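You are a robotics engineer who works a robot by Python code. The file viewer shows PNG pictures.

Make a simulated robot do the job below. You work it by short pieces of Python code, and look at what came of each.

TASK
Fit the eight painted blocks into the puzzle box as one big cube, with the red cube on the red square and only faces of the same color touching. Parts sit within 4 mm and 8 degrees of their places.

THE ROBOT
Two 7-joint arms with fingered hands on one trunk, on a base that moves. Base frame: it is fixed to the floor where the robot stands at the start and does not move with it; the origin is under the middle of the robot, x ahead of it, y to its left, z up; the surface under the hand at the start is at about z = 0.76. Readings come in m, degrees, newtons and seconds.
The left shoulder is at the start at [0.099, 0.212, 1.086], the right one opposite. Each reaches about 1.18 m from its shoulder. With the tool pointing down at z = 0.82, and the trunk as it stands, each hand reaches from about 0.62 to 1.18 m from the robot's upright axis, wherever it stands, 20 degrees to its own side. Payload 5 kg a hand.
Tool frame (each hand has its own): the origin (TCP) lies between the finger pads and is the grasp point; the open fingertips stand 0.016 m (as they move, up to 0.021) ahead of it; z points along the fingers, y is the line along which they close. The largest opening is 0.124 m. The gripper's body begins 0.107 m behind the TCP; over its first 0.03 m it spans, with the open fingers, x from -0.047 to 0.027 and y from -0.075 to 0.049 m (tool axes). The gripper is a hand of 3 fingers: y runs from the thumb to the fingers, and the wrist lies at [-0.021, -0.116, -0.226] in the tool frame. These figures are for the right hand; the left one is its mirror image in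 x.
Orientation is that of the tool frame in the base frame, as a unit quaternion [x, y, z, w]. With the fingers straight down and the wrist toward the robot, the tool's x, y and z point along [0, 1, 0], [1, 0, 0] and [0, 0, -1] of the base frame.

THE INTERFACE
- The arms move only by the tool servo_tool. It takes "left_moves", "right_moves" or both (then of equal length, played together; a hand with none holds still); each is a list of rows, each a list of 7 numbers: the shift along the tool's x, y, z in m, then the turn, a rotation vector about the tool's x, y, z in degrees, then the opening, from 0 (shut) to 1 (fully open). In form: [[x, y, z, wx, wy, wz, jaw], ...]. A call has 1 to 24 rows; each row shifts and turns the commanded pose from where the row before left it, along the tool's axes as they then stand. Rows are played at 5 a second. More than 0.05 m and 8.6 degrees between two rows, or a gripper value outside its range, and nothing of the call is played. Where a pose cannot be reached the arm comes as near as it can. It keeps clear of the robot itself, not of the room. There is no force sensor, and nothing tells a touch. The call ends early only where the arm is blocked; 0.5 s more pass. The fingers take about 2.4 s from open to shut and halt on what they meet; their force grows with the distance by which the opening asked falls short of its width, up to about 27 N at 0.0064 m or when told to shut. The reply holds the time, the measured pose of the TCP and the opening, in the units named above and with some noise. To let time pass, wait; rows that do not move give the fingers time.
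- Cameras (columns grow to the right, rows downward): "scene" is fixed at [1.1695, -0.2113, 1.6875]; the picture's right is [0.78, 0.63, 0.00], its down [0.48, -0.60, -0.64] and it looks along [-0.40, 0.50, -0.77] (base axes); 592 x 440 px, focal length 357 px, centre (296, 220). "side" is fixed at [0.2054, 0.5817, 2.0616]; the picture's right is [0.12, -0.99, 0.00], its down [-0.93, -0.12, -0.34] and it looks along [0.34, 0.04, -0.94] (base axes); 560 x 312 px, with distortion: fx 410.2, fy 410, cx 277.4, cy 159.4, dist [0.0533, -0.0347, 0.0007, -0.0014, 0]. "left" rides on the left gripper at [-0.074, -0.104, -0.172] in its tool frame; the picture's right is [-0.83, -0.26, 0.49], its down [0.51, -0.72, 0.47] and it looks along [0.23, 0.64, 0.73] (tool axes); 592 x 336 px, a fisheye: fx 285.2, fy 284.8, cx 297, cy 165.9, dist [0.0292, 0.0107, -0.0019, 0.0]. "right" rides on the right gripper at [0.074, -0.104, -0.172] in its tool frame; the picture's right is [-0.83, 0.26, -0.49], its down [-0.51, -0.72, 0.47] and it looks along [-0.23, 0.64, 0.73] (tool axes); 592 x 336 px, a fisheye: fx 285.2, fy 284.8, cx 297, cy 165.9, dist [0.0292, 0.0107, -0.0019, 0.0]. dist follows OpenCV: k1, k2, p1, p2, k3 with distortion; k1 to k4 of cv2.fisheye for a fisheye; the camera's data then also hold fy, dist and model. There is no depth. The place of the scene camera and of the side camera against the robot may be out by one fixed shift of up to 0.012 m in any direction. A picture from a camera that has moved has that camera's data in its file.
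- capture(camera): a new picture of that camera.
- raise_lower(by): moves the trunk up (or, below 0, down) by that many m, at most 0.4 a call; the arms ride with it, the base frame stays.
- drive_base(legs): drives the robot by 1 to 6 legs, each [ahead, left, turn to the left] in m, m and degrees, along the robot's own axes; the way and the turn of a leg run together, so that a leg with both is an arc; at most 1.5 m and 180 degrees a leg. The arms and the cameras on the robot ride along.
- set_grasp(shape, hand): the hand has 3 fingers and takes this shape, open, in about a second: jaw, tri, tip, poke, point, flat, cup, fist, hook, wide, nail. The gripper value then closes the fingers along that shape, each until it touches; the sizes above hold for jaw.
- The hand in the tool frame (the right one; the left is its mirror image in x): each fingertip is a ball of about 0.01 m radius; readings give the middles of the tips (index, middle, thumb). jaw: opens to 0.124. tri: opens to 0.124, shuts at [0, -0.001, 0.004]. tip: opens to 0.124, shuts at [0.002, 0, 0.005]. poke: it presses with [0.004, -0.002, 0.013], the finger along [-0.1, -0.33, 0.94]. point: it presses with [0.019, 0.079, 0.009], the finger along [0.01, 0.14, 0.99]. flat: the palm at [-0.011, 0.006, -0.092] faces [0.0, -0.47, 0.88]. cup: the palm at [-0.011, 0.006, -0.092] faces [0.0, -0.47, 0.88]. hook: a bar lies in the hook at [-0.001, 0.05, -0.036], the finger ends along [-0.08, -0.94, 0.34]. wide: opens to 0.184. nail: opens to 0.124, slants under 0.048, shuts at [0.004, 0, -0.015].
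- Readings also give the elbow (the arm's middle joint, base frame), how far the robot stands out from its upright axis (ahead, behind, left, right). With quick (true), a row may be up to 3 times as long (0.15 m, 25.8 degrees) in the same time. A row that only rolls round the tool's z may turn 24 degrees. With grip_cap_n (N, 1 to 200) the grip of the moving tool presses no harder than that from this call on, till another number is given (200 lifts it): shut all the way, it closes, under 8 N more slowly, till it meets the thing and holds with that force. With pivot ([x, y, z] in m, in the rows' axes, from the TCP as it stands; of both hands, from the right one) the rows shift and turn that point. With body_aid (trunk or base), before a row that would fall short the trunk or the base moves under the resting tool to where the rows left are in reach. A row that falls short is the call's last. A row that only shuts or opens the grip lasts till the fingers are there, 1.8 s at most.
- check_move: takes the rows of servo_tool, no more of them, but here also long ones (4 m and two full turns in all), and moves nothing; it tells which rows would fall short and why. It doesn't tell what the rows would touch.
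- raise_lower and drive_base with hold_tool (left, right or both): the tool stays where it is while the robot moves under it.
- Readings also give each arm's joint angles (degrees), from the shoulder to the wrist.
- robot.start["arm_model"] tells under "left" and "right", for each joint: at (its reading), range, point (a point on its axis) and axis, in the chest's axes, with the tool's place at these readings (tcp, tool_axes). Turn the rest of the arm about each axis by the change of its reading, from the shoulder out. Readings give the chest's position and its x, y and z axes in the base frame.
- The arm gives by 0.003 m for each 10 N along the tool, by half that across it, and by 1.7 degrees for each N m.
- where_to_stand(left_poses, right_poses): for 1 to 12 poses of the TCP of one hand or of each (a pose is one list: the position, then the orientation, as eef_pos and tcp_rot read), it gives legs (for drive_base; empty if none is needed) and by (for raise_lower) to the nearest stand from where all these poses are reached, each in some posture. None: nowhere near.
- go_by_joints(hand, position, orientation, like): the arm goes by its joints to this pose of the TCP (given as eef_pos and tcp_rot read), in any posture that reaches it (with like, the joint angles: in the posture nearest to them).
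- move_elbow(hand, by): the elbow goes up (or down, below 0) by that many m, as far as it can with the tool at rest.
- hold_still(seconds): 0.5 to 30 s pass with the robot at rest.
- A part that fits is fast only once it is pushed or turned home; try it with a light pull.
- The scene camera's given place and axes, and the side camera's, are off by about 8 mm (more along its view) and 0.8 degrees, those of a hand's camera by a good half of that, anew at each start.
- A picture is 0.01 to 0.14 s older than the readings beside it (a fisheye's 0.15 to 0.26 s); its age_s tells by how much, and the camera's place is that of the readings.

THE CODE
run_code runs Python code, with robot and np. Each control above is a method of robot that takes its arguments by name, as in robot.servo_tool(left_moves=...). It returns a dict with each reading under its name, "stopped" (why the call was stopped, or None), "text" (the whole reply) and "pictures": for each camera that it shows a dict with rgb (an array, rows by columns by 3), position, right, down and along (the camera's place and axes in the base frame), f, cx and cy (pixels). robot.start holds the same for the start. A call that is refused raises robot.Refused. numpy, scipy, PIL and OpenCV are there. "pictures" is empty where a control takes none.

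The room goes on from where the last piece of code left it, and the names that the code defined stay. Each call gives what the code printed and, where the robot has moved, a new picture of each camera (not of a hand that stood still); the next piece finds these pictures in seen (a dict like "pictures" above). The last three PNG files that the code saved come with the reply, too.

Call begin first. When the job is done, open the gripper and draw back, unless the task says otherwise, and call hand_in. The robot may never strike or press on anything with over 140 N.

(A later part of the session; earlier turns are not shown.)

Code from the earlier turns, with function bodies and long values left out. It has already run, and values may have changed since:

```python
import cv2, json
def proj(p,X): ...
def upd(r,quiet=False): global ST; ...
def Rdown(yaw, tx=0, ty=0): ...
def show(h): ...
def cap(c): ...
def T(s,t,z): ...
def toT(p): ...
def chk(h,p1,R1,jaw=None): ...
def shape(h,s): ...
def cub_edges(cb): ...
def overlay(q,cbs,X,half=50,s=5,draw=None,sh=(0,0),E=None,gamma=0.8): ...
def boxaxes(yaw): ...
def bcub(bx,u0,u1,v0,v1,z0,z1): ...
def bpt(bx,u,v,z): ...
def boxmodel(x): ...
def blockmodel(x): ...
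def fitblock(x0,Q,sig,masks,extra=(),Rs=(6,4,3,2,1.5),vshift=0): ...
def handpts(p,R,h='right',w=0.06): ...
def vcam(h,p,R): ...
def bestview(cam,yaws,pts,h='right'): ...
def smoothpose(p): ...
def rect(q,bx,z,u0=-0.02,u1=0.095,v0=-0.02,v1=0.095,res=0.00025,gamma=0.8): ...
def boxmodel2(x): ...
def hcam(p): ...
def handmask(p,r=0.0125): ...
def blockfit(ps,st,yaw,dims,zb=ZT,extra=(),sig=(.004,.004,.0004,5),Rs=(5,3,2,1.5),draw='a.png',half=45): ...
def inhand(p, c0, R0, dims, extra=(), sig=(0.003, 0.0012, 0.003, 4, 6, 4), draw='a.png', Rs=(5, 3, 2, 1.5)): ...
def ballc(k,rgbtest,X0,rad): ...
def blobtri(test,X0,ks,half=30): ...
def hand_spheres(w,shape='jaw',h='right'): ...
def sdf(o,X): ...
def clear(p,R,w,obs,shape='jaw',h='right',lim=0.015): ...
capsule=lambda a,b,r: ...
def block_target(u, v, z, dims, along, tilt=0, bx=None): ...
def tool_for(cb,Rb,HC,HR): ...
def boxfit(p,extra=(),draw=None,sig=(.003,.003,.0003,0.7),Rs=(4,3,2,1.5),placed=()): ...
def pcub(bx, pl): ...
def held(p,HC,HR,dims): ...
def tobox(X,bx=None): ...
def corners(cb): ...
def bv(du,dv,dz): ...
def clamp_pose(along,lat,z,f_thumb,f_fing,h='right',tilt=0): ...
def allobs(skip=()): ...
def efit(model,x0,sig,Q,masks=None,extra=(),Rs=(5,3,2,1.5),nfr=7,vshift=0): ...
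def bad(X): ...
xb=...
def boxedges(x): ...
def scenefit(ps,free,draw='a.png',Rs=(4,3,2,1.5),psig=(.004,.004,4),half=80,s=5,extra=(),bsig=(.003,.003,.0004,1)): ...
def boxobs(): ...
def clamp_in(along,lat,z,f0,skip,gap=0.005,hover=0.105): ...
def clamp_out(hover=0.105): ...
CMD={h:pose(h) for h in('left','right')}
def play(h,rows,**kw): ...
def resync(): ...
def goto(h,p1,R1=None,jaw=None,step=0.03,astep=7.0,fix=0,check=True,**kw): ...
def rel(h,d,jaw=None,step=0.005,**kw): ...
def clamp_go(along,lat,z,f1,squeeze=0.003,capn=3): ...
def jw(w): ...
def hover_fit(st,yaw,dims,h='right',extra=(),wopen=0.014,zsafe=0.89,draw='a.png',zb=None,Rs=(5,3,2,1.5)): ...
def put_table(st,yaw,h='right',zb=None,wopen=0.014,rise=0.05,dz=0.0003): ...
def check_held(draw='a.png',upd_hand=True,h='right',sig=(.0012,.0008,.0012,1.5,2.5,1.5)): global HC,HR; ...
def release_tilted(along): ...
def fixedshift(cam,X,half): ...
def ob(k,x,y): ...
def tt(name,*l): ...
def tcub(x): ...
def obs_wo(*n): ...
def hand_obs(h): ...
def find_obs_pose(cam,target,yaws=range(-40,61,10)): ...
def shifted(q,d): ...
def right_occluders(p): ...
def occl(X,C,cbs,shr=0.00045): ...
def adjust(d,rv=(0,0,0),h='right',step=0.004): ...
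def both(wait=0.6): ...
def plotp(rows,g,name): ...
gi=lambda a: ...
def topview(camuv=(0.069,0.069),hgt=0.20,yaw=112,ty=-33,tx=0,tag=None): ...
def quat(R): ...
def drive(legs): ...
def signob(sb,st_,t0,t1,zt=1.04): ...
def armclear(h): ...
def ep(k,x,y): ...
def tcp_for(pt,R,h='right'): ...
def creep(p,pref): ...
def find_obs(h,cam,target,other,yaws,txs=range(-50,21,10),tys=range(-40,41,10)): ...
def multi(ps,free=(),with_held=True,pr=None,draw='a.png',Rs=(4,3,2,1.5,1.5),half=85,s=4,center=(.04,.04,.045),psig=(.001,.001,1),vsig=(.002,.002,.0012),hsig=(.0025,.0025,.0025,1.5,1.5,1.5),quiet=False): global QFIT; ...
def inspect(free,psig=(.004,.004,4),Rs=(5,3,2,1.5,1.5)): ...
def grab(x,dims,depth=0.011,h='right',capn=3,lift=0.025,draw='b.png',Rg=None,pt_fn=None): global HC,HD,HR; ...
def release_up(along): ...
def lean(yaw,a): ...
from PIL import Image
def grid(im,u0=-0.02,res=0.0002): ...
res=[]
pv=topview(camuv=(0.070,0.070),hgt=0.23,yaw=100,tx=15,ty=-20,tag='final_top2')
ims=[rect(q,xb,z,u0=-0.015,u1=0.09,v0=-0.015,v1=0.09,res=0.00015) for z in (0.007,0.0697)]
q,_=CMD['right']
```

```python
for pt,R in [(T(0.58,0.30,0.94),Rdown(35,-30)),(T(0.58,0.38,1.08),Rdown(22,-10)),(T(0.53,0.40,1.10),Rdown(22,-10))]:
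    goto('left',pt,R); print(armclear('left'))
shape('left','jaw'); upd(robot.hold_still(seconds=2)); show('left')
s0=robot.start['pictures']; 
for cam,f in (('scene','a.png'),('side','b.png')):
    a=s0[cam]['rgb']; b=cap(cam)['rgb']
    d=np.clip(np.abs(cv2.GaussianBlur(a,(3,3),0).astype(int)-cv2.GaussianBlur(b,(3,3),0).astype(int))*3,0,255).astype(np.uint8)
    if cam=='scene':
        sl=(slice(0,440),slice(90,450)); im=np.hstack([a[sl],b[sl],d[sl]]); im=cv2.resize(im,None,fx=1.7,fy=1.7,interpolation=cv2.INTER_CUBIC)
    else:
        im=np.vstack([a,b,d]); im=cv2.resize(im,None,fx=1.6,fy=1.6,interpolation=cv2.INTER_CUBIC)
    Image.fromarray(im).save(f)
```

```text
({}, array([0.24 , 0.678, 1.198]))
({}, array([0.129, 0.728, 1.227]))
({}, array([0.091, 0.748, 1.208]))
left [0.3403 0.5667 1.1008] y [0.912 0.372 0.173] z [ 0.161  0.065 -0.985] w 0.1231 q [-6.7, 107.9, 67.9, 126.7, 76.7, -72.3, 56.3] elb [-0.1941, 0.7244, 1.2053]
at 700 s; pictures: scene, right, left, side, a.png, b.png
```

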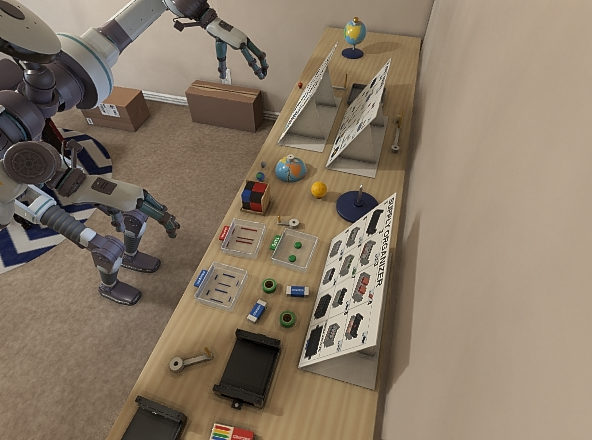

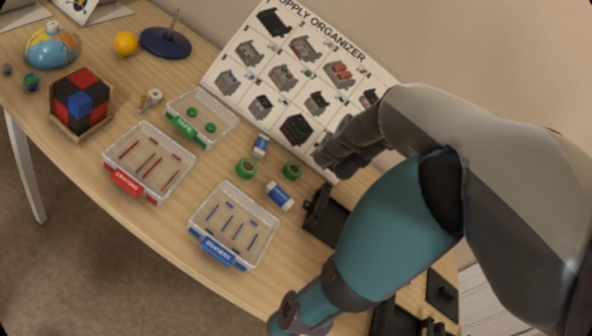

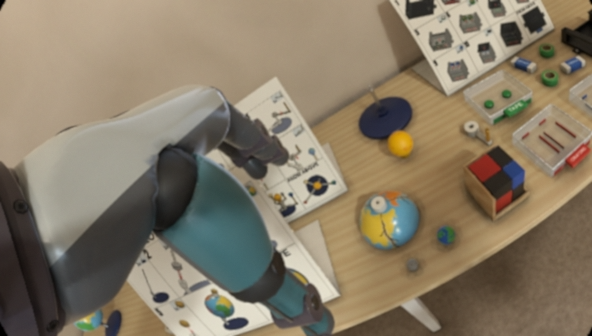

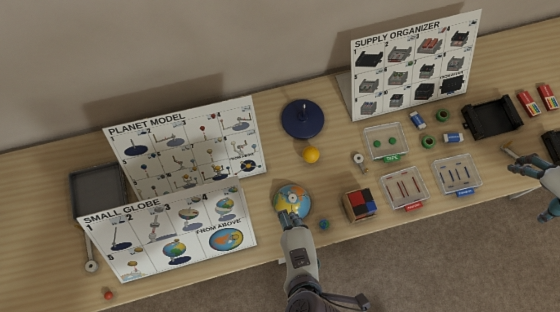

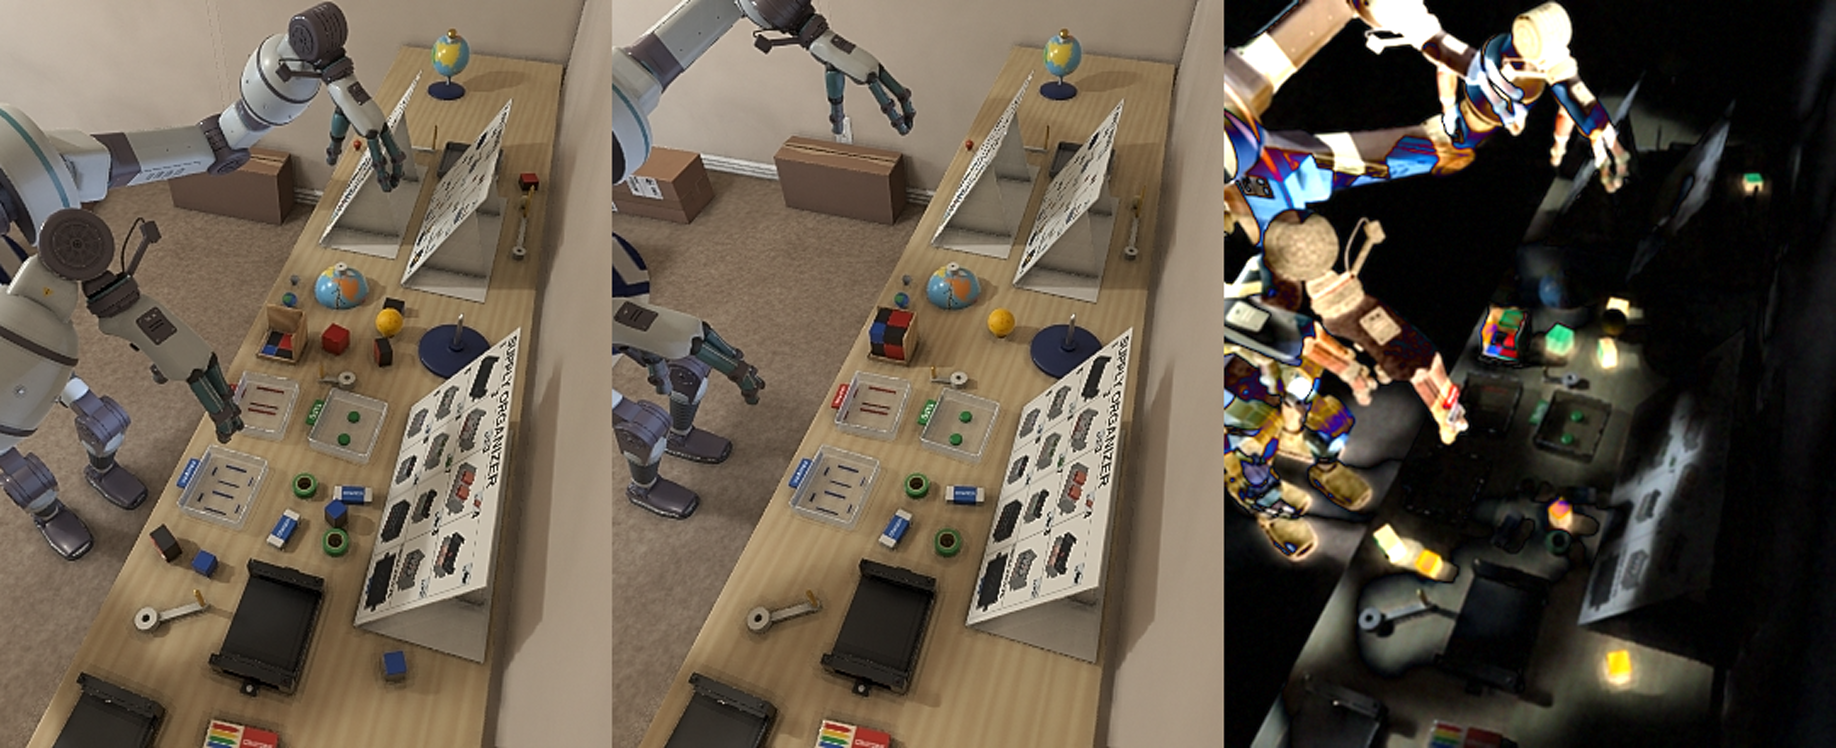

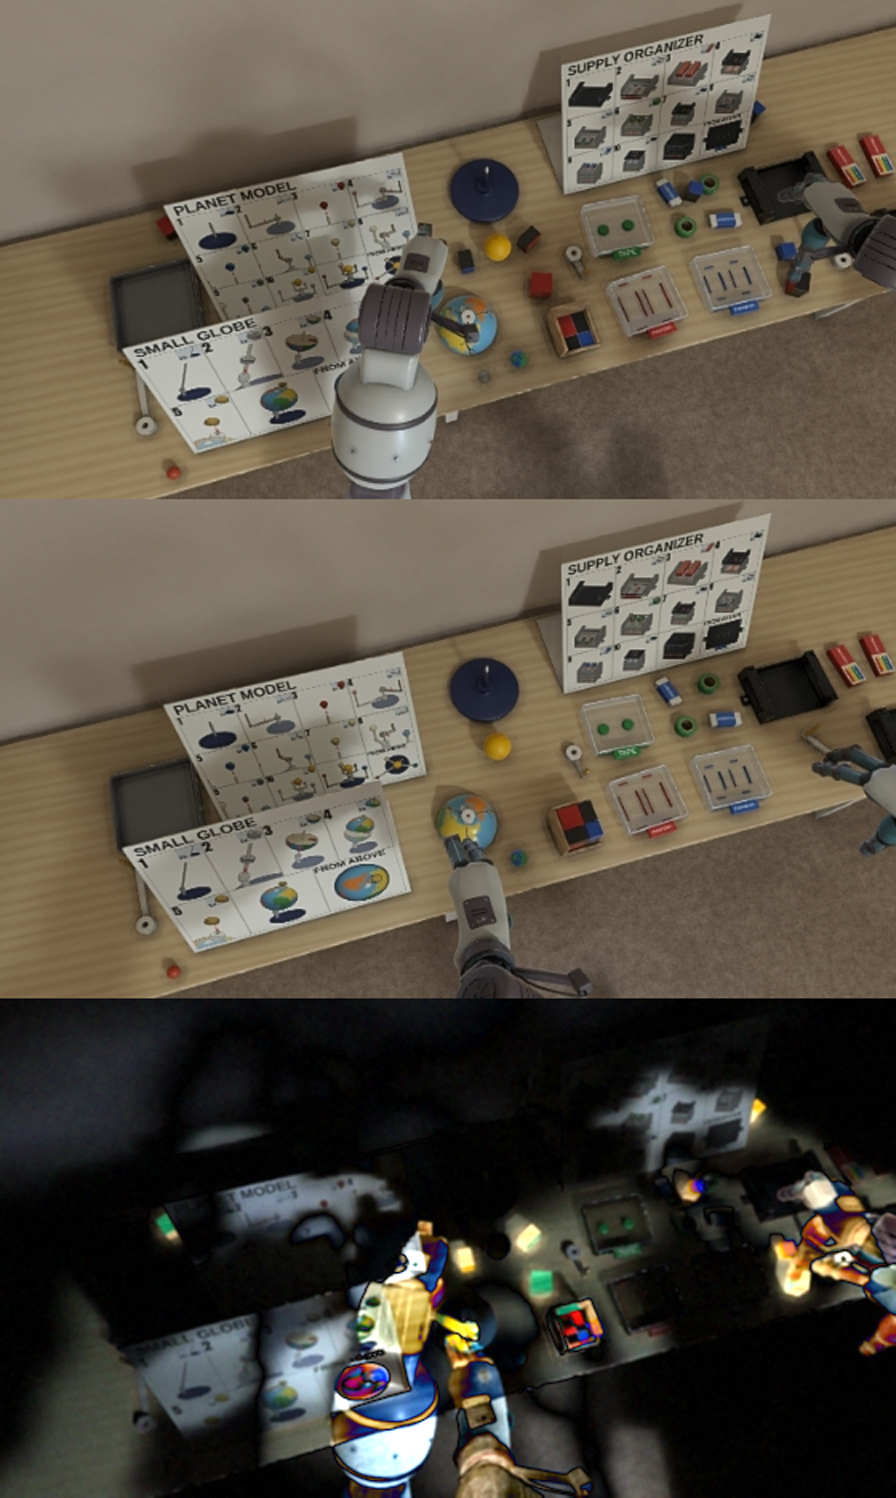

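Request:
hand_in()

```text
Handed in.
```

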